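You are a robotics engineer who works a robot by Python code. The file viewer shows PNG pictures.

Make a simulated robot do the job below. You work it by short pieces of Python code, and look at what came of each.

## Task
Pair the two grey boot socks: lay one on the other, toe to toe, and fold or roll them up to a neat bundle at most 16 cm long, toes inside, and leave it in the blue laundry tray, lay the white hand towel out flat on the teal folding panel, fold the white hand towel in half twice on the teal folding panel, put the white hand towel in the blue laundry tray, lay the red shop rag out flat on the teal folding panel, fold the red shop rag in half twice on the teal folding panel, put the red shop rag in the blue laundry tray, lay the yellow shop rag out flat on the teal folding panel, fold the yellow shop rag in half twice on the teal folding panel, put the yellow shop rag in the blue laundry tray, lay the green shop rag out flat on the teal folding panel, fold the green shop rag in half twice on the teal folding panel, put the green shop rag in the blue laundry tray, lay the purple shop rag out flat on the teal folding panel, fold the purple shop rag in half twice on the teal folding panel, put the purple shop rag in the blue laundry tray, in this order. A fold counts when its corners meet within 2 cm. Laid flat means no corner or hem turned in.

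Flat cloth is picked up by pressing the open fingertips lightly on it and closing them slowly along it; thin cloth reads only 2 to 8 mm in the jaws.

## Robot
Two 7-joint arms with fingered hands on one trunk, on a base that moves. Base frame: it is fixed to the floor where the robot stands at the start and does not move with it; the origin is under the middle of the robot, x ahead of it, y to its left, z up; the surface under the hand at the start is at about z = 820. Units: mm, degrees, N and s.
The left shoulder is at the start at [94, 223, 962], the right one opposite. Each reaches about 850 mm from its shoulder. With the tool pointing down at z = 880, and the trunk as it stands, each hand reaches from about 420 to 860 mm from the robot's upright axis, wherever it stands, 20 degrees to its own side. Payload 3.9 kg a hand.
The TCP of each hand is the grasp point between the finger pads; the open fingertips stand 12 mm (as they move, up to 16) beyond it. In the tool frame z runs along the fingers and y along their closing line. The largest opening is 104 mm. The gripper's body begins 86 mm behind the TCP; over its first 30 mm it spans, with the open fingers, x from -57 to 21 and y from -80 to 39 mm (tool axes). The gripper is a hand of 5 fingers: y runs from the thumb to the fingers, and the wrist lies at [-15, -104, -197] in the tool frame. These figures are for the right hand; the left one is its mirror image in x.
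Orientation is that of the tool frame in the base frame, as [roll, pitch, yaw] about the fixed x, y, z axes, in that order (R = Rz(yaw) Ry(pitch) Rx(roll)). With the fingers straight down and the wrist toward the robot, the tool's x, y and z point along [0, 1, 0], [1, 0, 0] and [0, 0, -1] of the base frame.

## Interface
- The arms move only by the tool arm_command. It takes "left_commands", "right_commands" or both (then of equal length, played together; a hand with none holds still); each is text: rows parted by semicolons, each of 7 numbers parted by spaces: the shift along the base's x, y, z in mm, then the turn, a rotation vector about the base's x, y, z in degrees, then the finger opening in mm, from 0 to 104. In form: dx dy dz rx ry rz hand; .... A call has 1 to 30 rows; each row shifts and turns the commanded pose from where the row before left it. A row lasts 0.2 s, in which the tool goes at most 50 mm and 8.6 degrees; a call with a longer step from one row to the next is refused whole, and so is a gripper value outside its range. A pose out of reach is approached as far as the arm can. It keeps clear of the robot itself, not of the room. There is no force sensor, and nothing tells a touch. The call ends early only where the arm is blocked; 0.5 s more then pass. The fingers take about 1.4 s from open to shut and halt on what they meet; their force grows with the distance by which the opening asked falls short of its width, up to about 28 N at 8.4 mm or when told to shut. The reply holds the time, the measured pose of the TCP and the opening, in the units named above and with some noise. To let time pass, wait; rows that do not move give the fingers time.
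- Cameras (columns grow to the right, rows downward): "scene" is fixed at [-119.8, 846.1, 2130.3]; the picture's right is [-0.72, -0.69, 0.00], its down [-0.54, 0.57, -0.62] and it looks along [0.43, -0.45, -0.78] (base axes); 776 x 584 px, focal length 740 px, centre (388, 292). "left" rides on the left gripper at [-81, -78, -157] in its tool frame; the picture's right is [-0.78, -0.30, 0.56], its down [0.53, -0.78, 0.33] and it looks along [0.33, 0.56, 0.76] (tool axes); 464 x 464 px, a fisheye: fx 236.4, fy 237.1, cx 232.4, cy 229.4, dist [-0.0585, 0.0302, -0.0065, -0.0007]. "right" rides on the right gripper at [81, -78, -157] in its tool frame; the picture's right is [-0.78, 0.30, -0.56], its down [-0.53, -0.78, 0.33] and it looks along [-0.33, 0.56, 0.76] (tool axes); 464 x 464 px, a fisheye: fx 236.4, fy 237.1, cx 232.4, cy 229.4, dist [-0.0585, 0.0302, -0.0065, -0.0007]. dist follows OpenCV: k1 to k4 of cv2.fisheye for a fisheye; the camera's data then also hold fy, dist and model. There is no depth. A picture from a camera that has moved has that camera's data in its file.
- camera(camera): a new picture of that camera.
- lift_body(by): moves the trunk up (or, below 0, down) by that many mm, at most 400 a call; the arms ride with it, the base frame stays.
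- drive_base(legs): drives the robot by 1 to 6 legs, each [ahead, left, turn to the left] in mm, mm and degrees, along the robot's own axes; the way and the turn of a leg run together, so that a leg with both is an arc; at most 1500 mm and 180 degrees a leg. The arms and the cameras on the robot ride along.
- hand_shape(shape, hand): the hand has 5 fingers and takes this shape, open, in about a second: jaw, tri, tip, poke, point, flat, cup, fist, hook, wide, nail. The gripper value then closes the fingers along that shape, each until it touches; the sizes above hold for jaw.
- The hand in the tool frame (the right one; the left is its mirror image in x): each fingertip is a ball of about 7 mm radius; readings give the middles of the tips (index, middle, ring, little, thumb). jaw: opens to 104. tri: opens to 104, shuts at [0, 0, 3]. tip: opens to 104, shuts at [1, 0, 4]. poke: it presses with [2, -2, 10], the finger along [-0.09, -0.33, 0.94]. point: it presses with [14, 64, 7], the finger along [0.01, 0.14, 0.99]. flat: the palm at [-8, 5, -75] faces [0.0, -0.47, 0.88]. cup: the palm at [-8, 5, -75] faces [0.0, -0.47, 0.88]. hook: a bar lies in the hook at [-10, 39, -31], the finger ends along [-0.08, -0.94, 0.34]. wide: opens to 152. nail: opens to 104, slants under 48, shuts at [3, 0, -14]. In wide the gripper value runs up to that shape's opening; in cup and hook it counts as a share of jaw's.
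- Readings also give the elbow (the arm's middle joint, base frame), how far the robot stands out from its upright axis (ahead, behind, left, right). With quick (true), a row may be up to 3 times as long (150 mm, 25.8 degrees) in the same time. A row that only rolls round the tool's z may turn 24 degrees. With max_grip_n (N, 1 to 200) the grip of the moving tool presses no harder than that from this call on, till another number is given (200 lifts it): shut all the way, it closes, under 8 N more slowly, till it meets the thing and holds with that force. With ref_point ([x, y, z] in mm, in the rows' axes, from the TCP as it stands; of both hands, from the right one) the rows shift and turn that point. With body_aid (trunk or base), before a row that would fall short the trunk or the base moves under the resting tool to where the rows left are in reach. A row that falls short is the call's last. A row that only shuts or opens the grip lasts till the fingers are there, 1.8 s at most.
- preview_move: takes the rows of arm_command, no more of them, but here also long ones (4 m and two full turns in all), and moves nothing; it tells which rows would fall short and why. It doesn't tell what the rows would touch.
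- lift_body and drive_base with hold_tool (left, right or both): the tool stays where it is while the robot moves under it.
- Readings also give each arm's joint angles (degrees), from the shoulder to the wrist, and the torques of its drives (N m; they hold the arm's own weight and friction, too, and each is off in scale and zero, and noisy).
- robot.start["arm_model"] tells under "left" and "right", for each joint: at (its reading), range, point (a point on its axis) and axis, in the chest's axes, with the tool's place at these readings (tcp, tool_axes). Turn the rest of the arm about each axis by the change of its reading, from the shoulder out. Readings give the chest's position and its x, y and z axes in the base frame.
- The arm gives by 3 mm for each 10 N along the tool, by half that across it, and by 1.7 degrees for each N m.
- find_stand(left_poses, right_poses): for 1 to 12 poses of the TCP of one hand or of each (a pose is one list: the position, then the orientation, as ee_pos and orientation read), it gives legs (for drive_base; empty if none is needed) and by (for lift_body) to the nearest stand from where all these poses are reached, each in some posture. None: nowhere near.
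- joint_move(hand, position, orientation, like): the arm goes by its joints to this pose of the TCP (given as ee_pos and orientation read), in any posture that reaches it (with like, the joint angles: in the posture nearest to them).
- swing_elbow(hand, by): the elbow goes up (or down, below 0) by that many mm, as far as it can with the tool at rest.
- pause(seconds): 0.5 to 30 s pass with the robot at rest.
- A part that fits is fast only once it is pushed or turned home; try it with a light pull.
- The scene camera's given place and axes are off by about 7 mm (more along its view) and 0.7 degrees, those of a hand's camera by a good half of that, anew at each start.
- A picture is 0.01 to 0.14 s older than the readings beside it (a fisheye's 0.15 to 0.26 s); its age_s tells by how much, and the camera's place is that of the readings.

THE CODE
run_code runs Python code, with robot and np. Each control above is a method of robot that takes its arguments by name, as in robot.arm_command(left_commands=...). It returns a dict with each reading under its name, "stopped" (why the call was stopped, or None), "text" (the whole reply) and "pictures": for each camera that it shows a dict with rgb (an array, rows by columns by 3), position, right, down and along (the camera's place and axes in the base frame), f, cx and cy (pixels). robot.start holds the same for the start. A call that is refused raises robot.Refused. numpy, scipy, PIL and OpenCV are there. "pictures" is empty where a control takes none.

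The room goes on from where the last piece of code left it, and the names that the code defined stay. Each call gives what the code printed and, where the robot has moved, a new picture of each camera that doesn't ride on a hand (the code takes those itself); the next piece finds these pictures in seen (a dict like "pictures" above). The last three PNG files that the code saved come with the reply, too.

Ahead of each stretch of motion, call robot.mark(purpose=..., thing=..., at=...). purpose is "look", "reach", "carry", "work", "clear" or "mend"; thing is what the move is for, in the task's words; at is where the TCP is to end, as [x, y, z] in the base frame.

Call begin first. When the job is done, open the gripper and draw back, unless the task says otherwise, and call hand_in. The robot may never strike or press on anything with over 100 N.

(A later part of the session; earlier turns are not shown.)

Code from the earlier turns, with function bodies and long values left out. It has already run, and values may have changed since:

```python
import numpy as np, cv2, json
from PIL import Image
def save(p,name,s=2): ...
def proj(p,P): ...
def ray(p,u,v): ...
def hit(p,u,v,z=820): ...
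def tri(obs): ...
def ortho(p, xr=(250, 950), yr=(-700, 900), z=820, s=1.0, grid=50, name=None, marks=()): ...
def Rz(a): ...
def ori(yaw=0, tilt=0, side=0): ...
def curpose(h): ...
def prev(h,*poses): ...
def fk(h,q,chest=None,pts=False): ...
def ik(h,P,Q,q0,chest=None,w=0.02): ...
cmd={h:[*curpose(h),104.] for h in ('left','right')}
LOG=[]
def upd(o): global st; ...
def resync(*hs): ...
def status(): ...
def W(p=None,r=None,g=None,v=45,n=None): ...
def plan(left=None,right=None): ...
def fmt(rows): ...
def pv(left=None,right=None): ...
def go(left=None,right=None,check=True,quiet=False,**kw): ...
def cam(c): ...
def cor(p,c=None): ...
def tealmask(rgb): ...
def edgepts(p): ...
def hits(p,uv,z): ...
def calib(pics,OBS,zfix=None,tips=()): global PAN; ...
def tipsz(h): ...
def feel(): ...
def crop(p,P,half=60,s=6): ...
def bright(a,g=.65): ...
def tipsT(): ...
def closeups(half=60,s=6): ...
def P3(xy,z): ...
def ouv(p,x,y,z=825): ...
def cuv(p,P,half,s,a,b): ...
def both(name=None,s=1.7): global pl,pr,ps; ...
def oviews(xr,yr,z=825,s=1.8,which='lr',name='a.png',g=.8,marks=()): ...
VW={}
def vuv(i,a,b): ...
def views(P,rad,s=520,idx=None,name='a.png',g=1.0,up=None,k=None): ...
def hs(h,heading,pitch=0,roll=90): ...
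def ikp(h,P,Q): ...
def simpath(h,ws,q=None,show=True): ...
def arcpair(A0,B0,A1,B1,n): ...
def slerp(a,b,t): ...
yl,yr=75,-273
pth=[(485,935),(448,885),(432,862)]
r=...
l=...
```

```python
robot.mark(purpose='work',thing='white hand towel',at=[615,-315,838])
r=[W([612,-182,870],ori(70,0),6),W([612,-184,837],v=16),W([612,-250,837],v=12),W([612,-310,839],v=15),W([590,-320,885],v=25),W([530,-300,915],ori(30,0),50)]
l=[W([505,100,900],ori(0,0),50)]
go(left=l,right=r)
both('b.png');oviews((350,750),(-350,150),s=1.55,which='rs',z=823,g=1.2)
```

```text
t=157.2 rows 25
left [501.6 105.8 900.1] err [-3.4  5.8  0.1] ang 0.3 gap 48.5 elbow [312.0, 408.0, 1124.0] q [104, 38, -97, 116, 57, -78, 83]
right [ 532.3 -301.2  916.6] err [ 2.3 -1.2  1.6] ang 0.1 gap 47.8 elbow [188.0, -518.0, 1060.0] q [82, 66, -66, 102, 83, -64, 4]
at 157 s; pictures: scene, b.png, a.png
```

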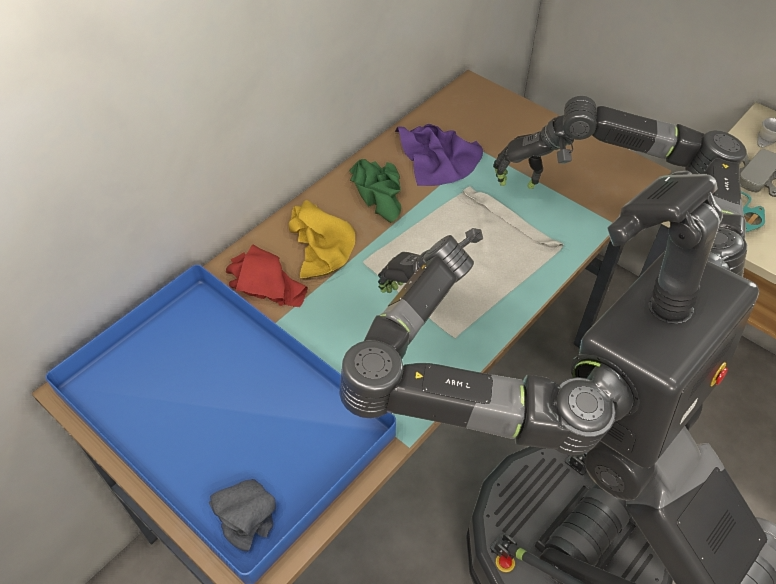

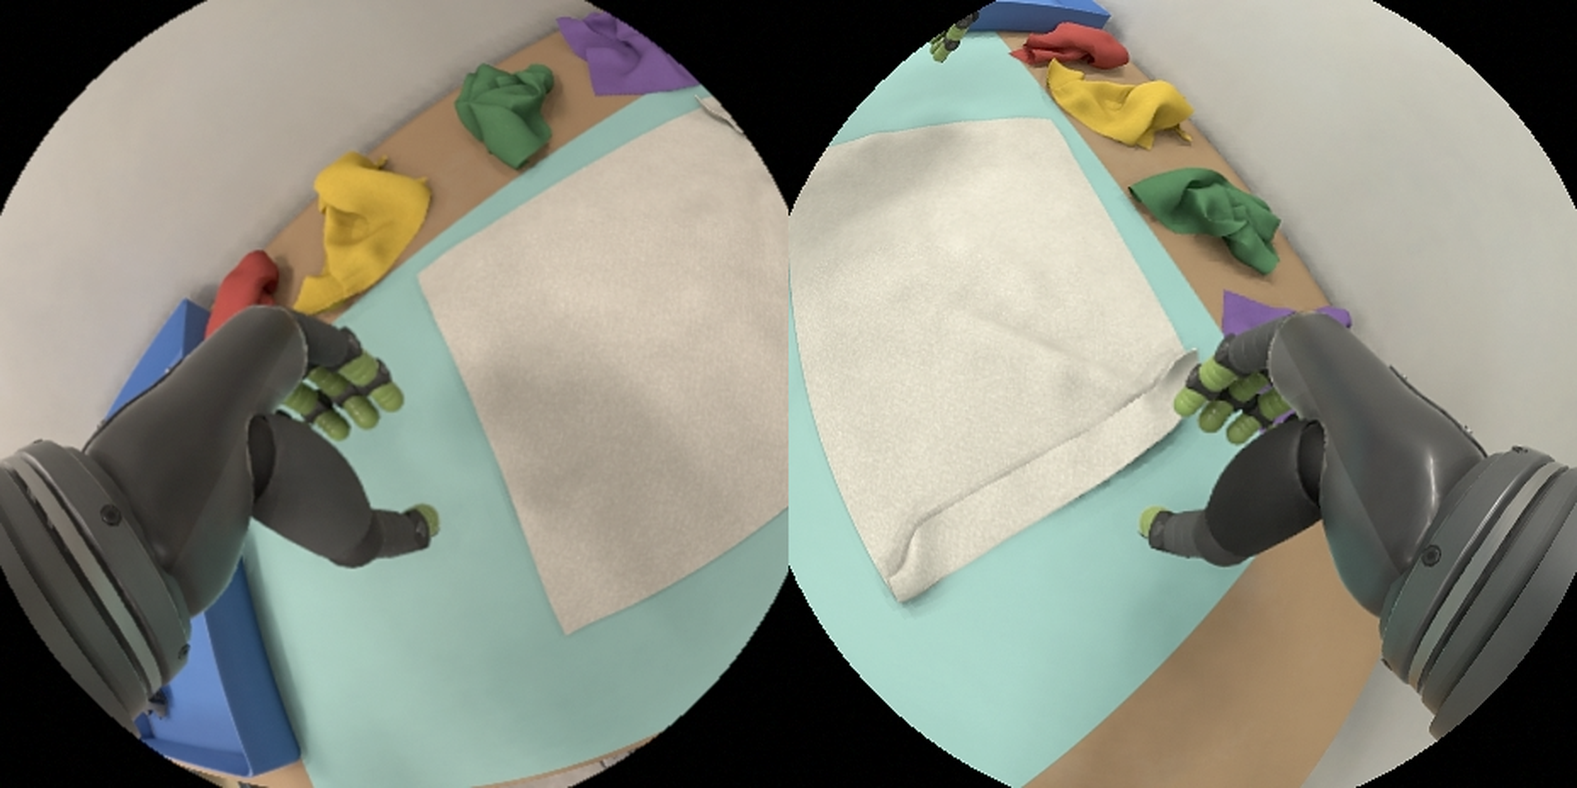

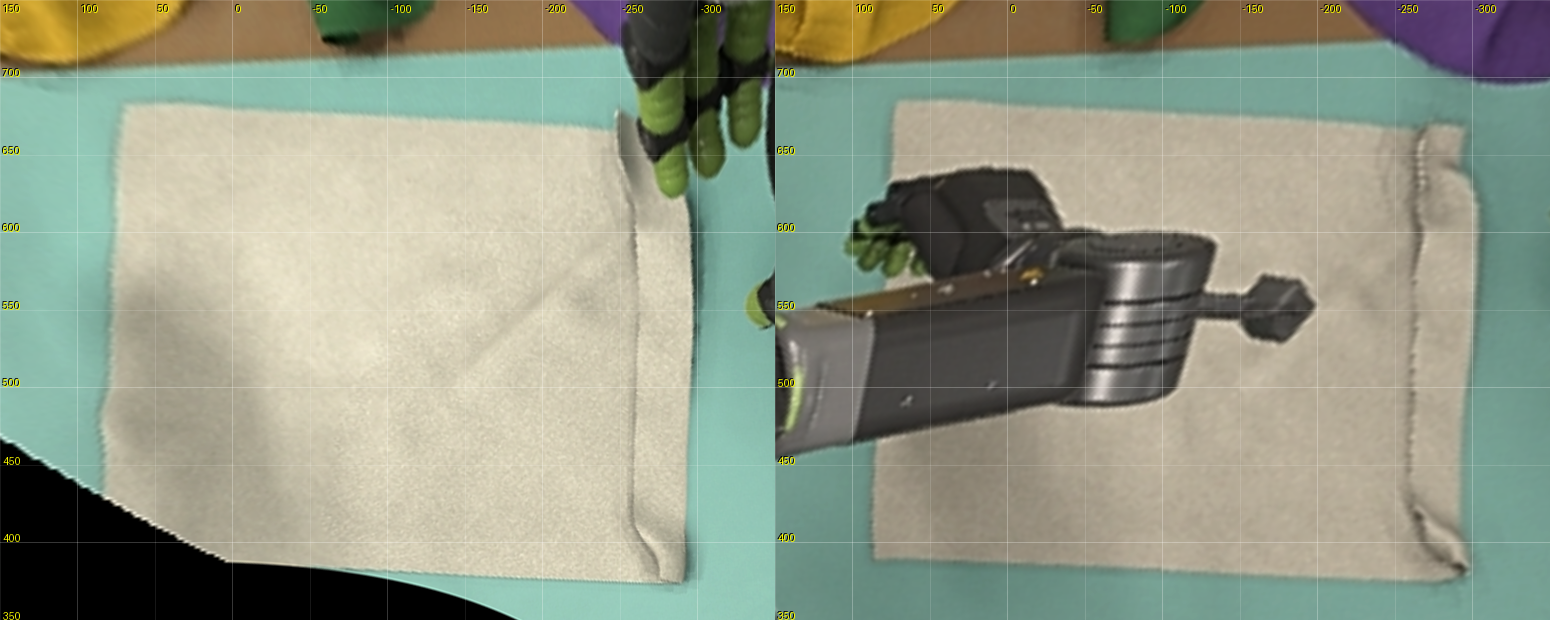

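```python
views([650,-275,830],60,s=520,g=1.8,name='a.png',up=[1,0,.3]);A=np.array(Image.open('a.png'));V1=dict(VW)
views([410,-275,830],60,s=520,g=1.8,name='b.png',up=[1,0,.3]);V2=dict(VW)
```

```text
at 157 s; pictures: a.png, b.png
```

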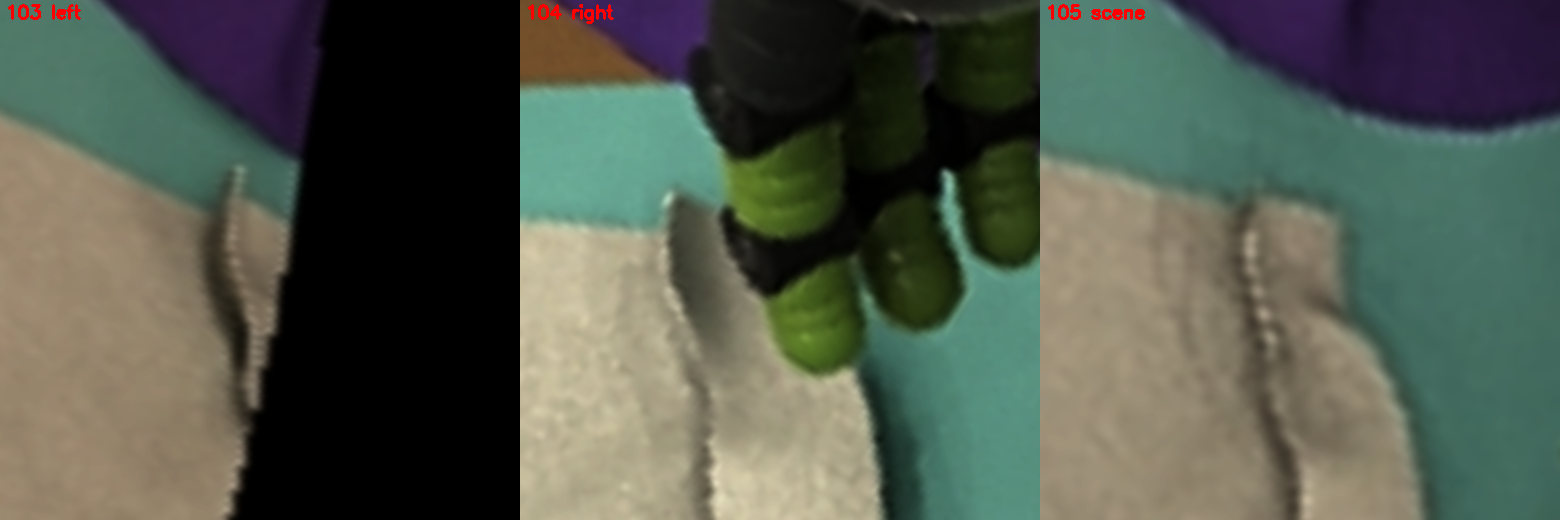

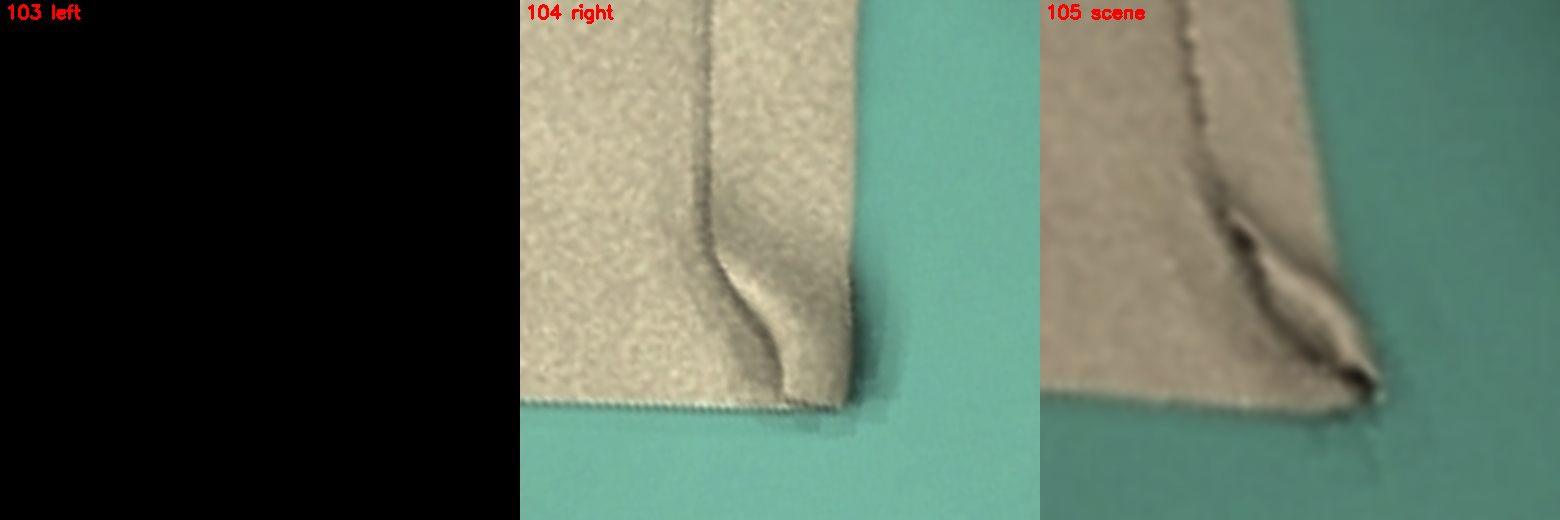

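```python
VW.update(V1);print(tri([vuv(103,240,168),vuv(104,670,195),vuv(105,1255,192)]),tri([vuv(104,690,340),vuv(105,1275,340),vuv(103,235,300)]))
def fixoff(*hs_):
    for h in hs_ or ('left','right'): cmd[h][0]=curpose(h)[0]
fixoff()
r=[W([638,-250,870],ori(62,-10),36),W([638,-250,839.5],v=15),W([636,-267,840],g=0,n=5),W(n=1),W([640,-280,870],v=15),W([650,-295,915],ori(62,0),v=20)]
go(right=r);tipsT()
both('b.png');oviews((350,750),(-350,150),s=1.55,which='rs',z=823,g=1.2)
```

```text
(array([ 654.6, -250.3,  848.3]), [1.3, 1.5, 0.4]) (array([ 625.4, -255.6,  835.7]), [3.2, 2.6, 4.5])
t=161.7 rows 20
left [501.3 104.5 901.3] err [-0.3 -1.3  1.2] ang 0.3 gap 48.5 elbow [308.0, 412.0, 1120.0] q [104, 38, -97, 117, 57, -78, 83]
right [ 648.4 -294.6  916.1] err [-1.6  0.4  1.1] ang 0.1 gap 0.0 elbow [313.0, -406.0, 1058.0] q [88, 37, -62, 48, 99, -80, -55]
[[-5.4, 31.9, 3.8], [10.9, 32.2, 4.8], [28.2, 33.3, 0.0], [42.4, 34.9, -11.8], [0.4, -33.3, 2.4]] [[7.3, 3.7, 4.5], [-10.8, 2.6, 4.6], [-27.3, -0.4, 0.1], [-42.4, 2.4, -11.9], [-1.1, -7.0, 4.2]]
at 162 s; pictures: scene, b.png, a.png
```

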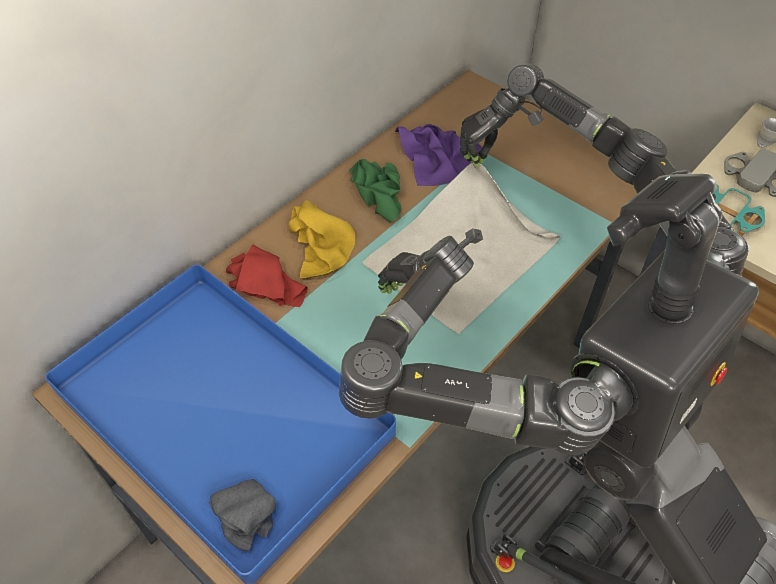

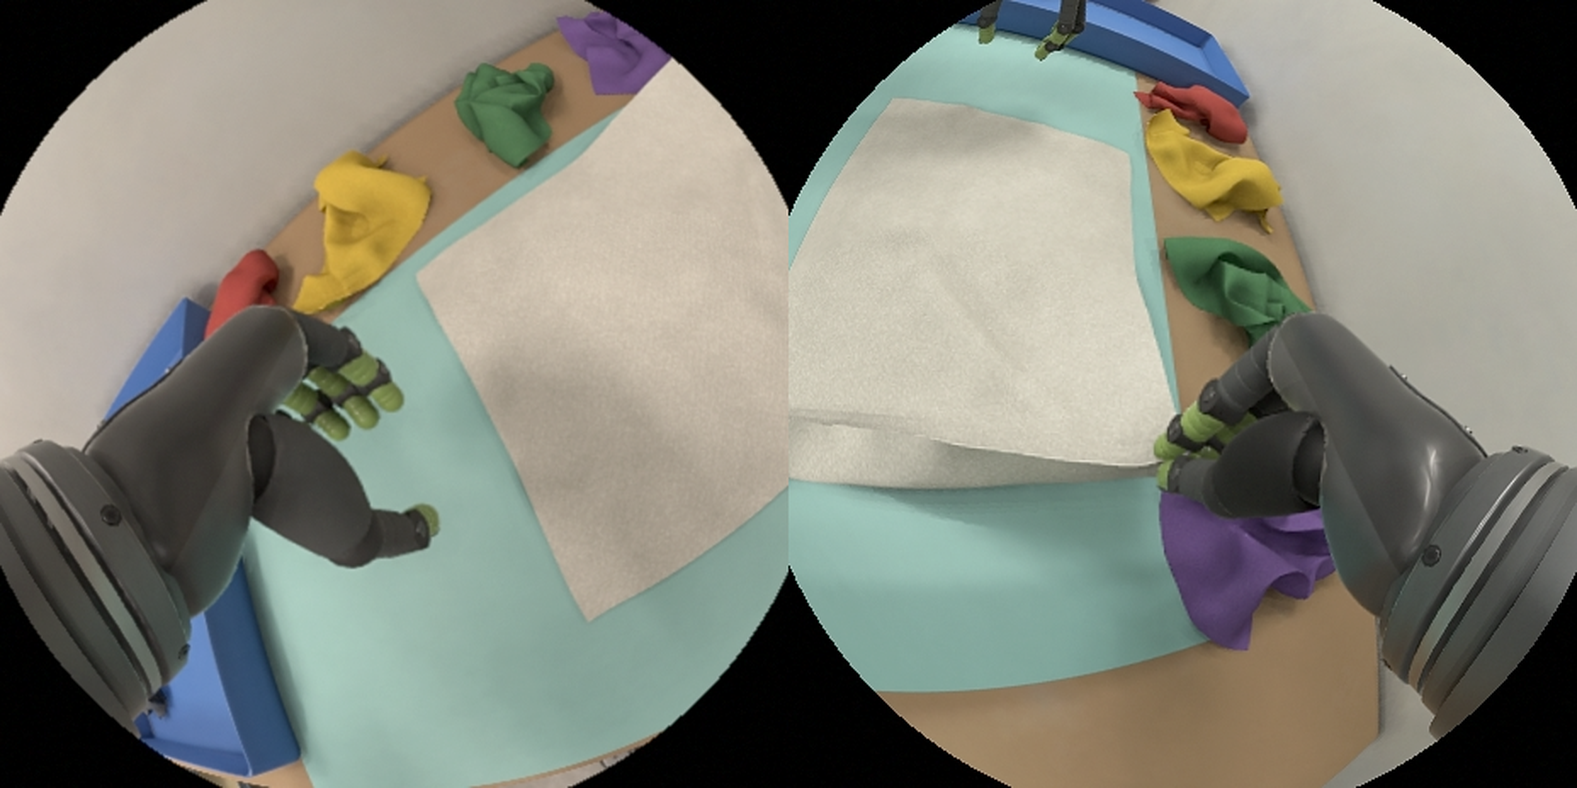

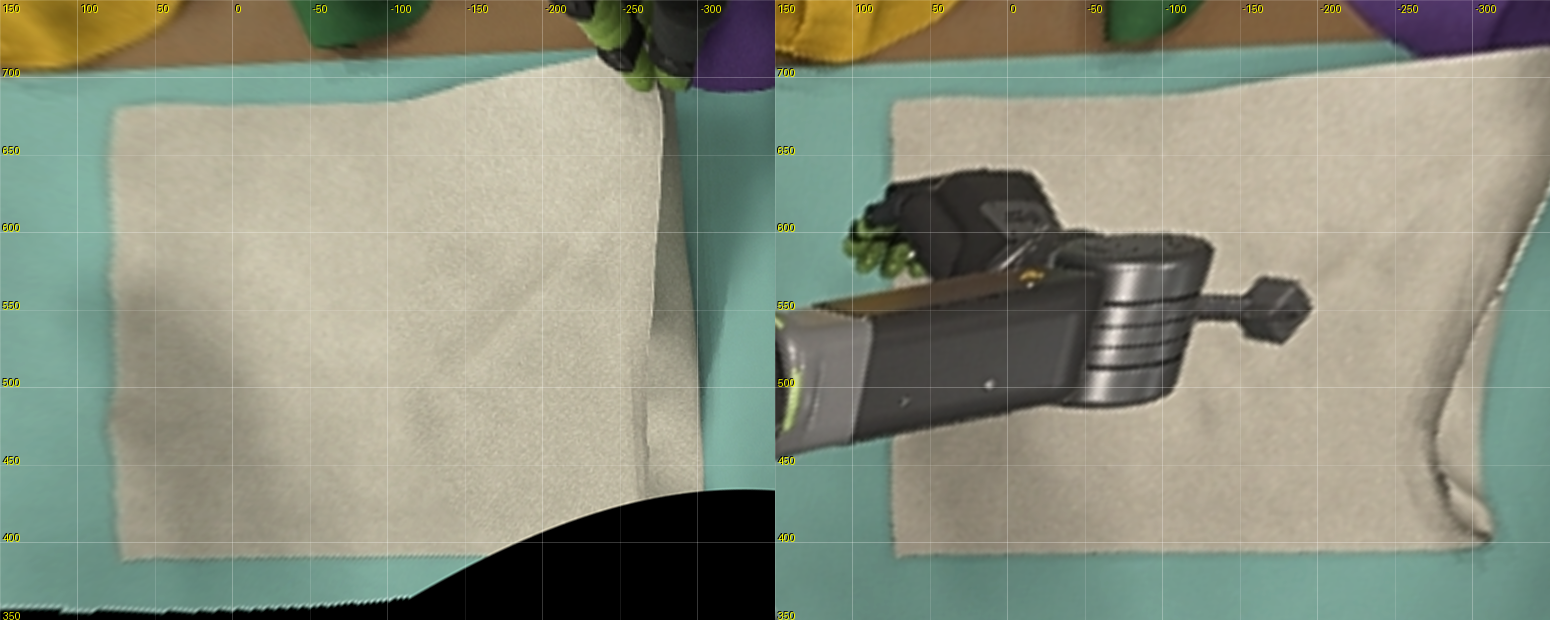

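```python
go(right=[W([662,-318,880],ori(62,18),v=20),W([668,-326,843],ori(62,32),v=20)])
both('b.png');oviews((350,750),(-380,120),s=1.55,which='ls',z=823,g=1.2)
```

```text
t=163.6 rows 5
left [501.4 104.4 901.2] err [-0.2 -1.4  1.1] ang 0.3 gap 48.5 elbow [308.0, 412.0, 1120.0] q [104, 38, -97, 117, 57, -78, 83]
right [ 666.9 -325.8  842. ] err [-1.1  0.2 -1. ] ang 0.5 gap 0.0 elbow [312.0, -386.0, 1000.0] q [75, 33, -41, 19, 120, -80, -93]
at 164 s; pictures: scene, b.png, a.png
```

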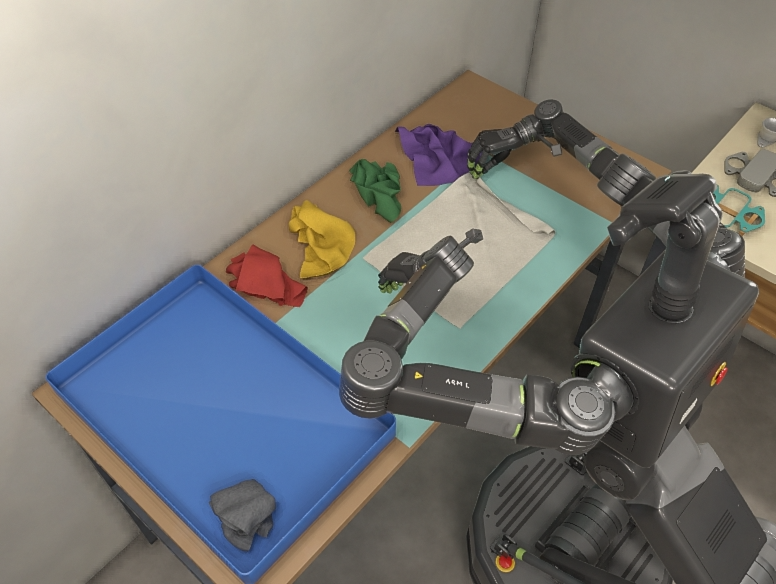

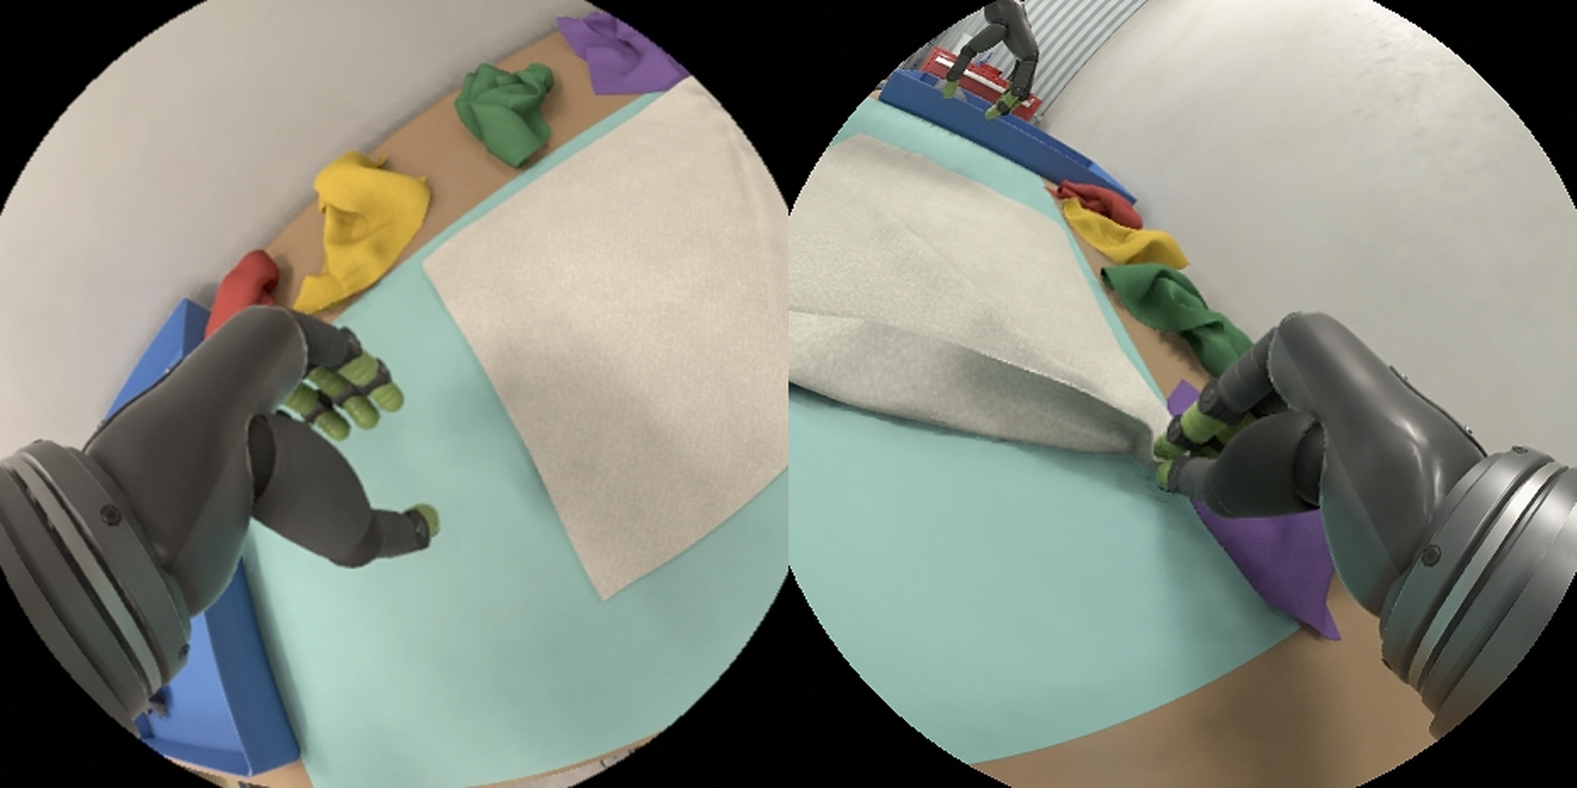

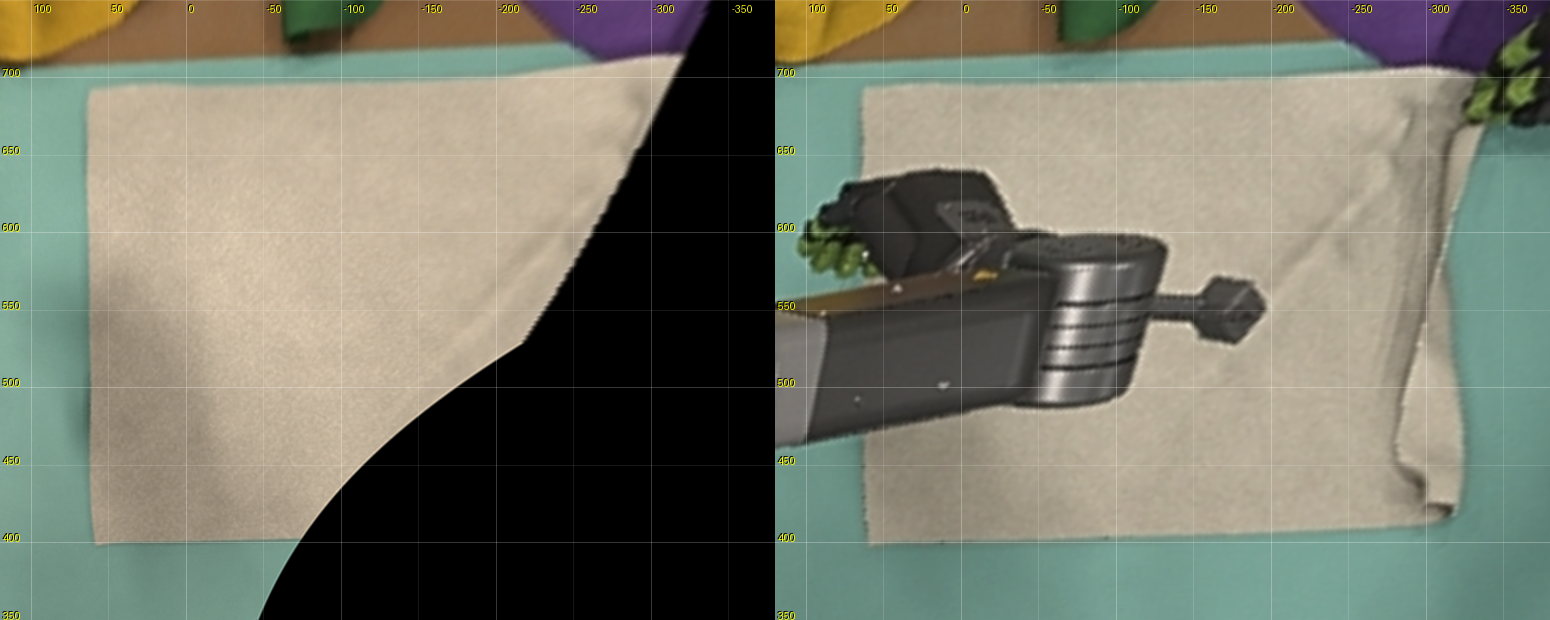

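```python
r=[W(g=30,n=2),W([655,-325,880],ori(62,10),v=20),W([612,-272,865],ori(62,0),4),W([612,-275,835],v=15),W([592,-303,834.5],v=12),W([520,-315,834.5],v=15),W([440,-322,834.5],v=15),W([405,-335,834.5],v=15),W([410,-345,880],v=23),W([500,-325,905],ori(20,0),50)]
l=[W([540,40,900]),W([600,-50,880],ori(-45,1),70),W([625,-95,850]),W([625,-95,831.5],v=15),None,None,None,None,W([620,-90,870]),W([545,45,890],ori(0,1),50)]
go(left=l,right=r)
both('b.png');oviews((350,750),(-380,120),s=1.55,which='rs',z=823,g=1.2)
```

```text
t=173.2 rows 39
left [547.7  41.2 892.4] err [ 2.7 -3.8  2.4] ang 0.6 gap 49.9 elbow [344.0, 348.0, 1123.0] q [104, 26, -99, 103, 56, -76, 84]
right [ 498.9 -324.8  905. ] err [-1.1  0.2  0. ] ang 0.4 gap 49.2 elbow [149.0, -533.0, 1058.0] q [74, 74, -60, 111, 76, -64, 18]
at 173 s; pictures: scene, b.png, a.png
```

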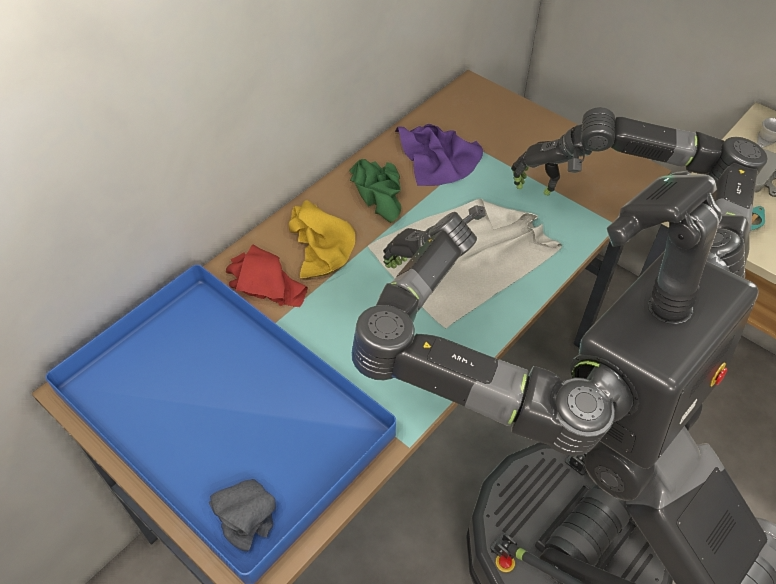

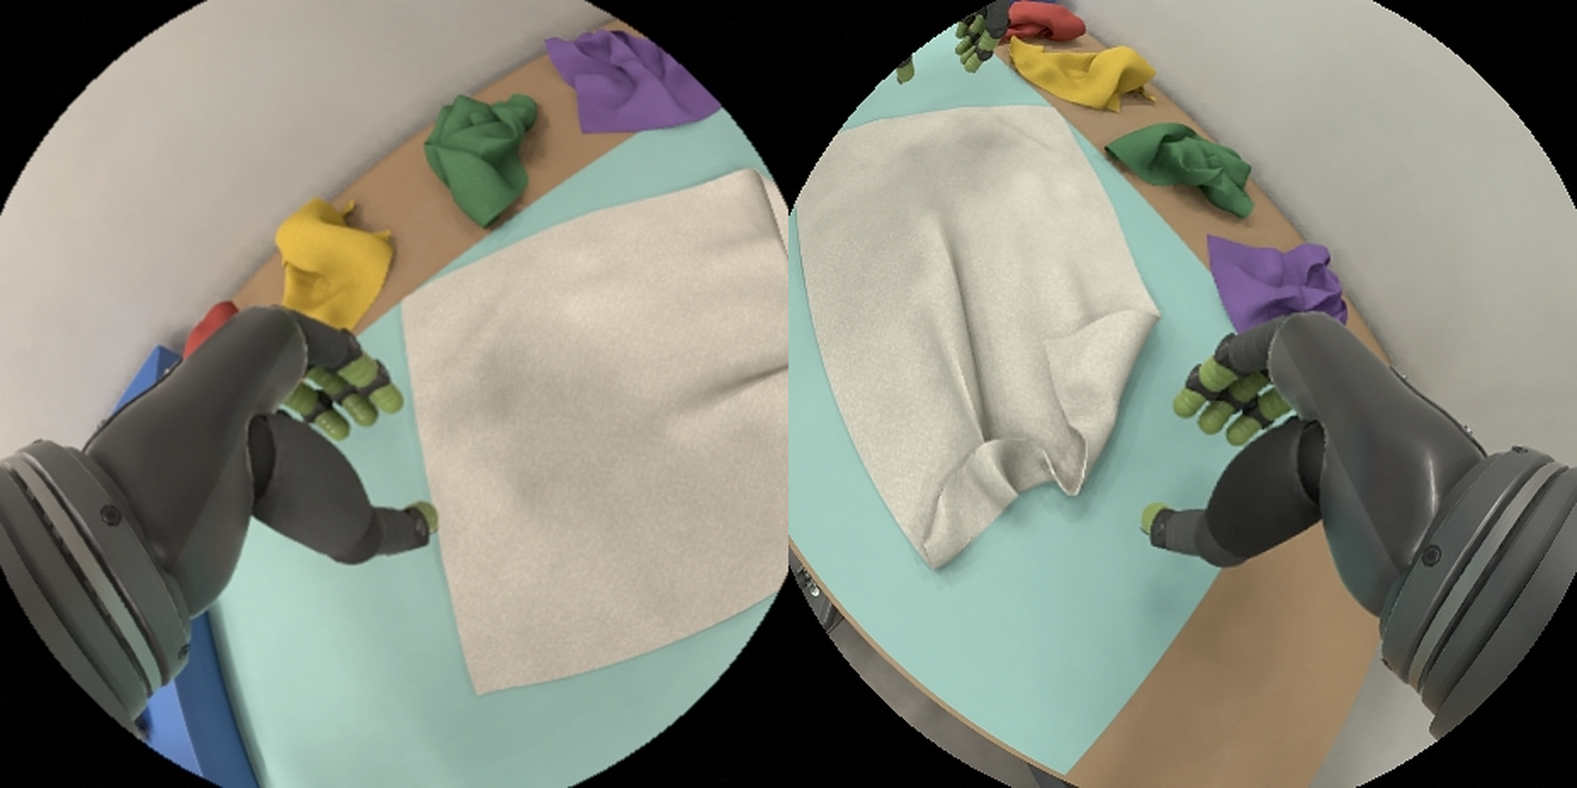

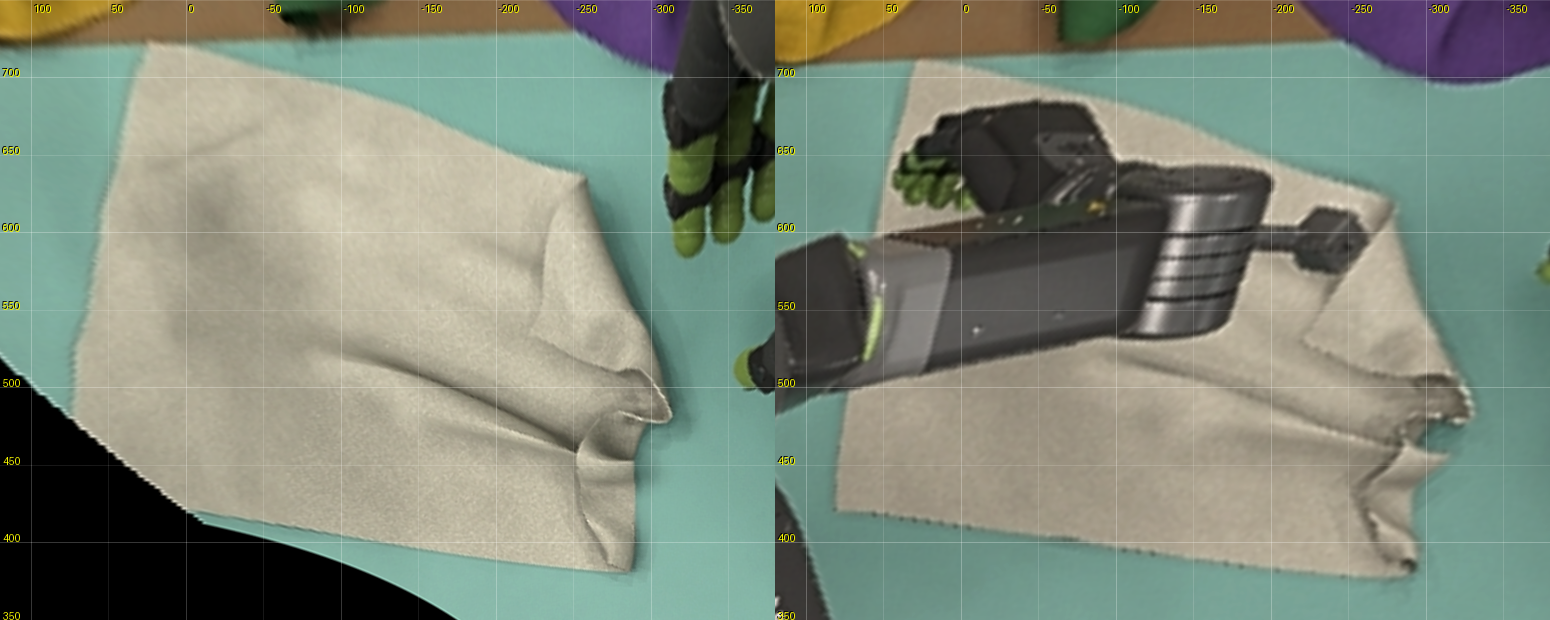

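```python
views([405,-275,830],55,s=780,g=1.8,name='a.png',up=[1,0,.3],idx=[len(LOG)-2,len(LOG)-1])
oviews((370,520),(0,150),s=4,which='ls',z=822,g=1.2,name='b.png')
```

```text
at 173 s; pictures: a.png, b.png
```

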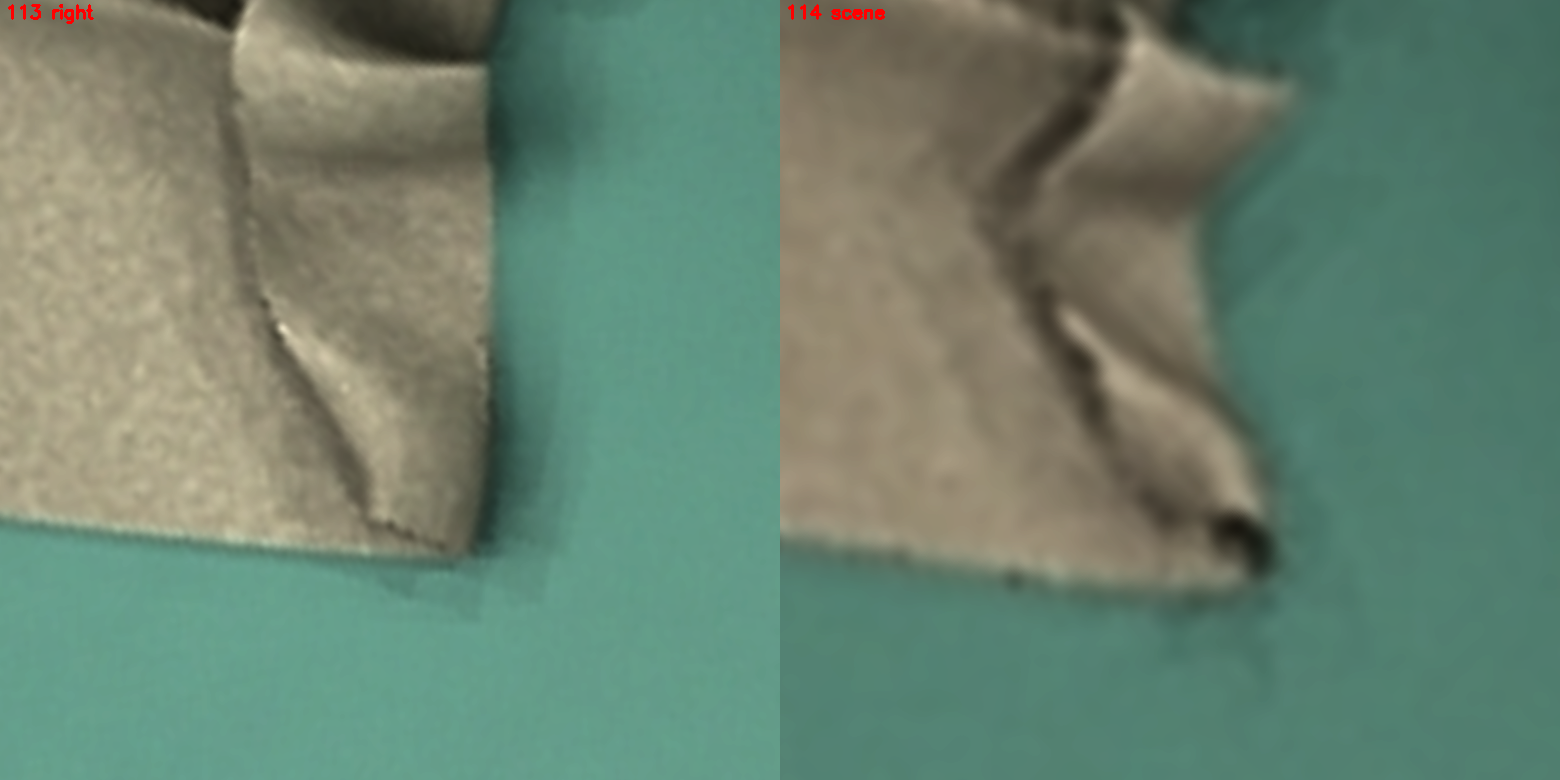

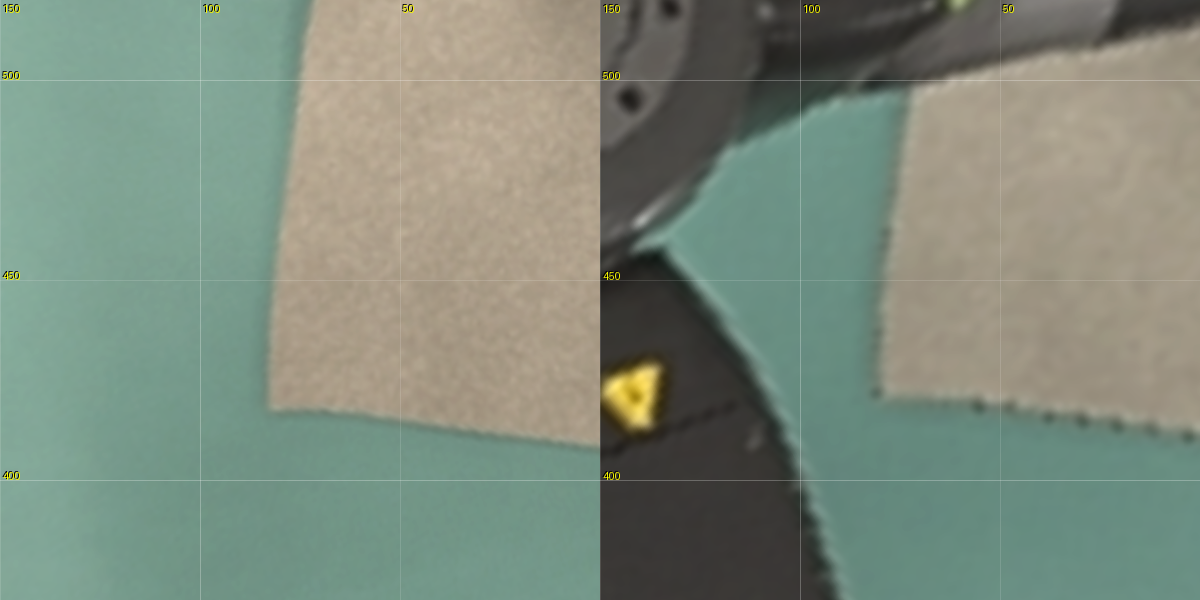

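```python
views([480,-270,830],115,s=780,g=1.8,name='a.png',up=[1,0,.3],idx=[len(LOG)-2,len(LOG)-1])
```

```text
at 173 s; pictures: a.png
```

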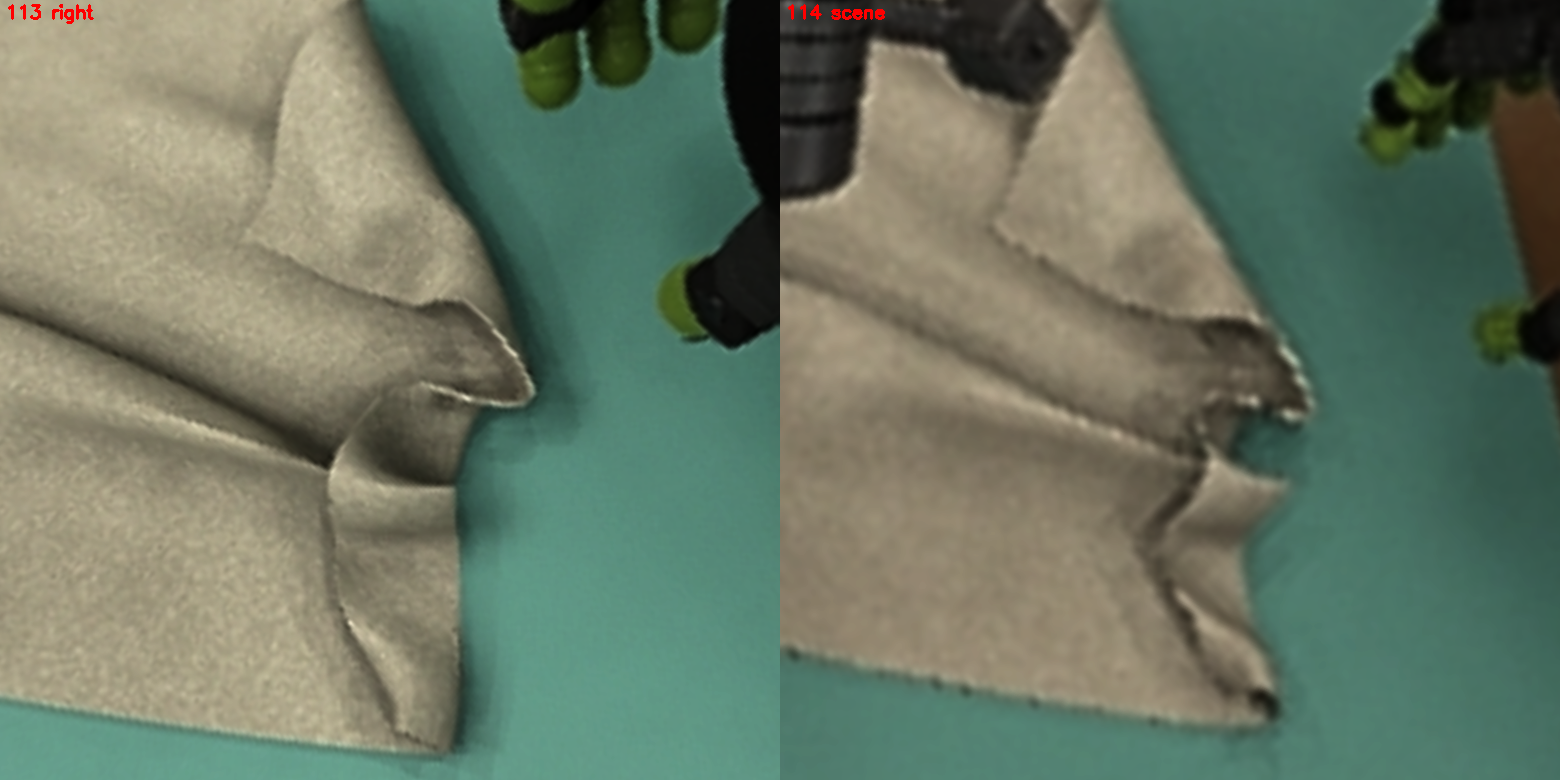

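```python
print(tri([vuv(113,400,733),vuv(114,1225,695)]),tri([vuv(113,340,605),vuv(114,1178,592)]),tri([vuv(113,530,400),vuv(114,1305,415)]))
fixoff()
robot.mark(purpose='mend',thing='white hand towel',at=[402,-305,850])
r=[W([430,-275,880],ori(70,-6),30),W([403,-264,858],ori(80,-8)),W([403,-264,837],v=12),W([402,-278,837.5],g=0,n=6),W(n=1),W([402,-292,850],v=8),W([402,-306,852],v=8)]
l=[W([470,-50,880],ori(-40,1),40),W([440,-110,855],ori(-55,1)),W([440,-110,831],v=12)]
go(left=l,right=r,max_grip_n=8);tipsT()
both('b.png');views([405,-285,835],60,s=520,g=1.5,up=[1,0,.3])
```

```text
(array([ 386.1, -273.2,  825.1]), [0.2, 0.2]) (array([ 416.7, -257.6,  830.9]), [1.5, 1.5]) (array([ 471.1, -309.4,  842.6]), [1.4, 1.4])
t=179.1 rows 23
left [ 440.9 -105.1  833.7] err [0.9 4.9 2.7] ang 0.6 gap 38.8 elbow [366.0, 290.0, 1091.0] q [98, 15, -102, 104, 61, -48, 46]
right [ 400.6 -305.2  850.7] err [-1.4  0.8 -1.3] ang 0.3 gap 0.0 elbow [140.0, -534.0, 1043.0] q [66, 74, -59, 110, 104, -74, -48]
[[-6.3, 27.2, 3.9], [11.4, 26.4, 4.1], [28.0, 27.9, 0.0], [43.2, 29.8, -12.1], [0.0, -28.2, 3.4]] [[6.6, 4.5, 4.1], [-10.4, -0.1, 5.1], [-28.1, -0.3, 0.0], [-42.4, 2.3, -12.2], [-1.6, -4.1, 3.7]]
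at 179 s; pictures: scene, b.png, a.png
```

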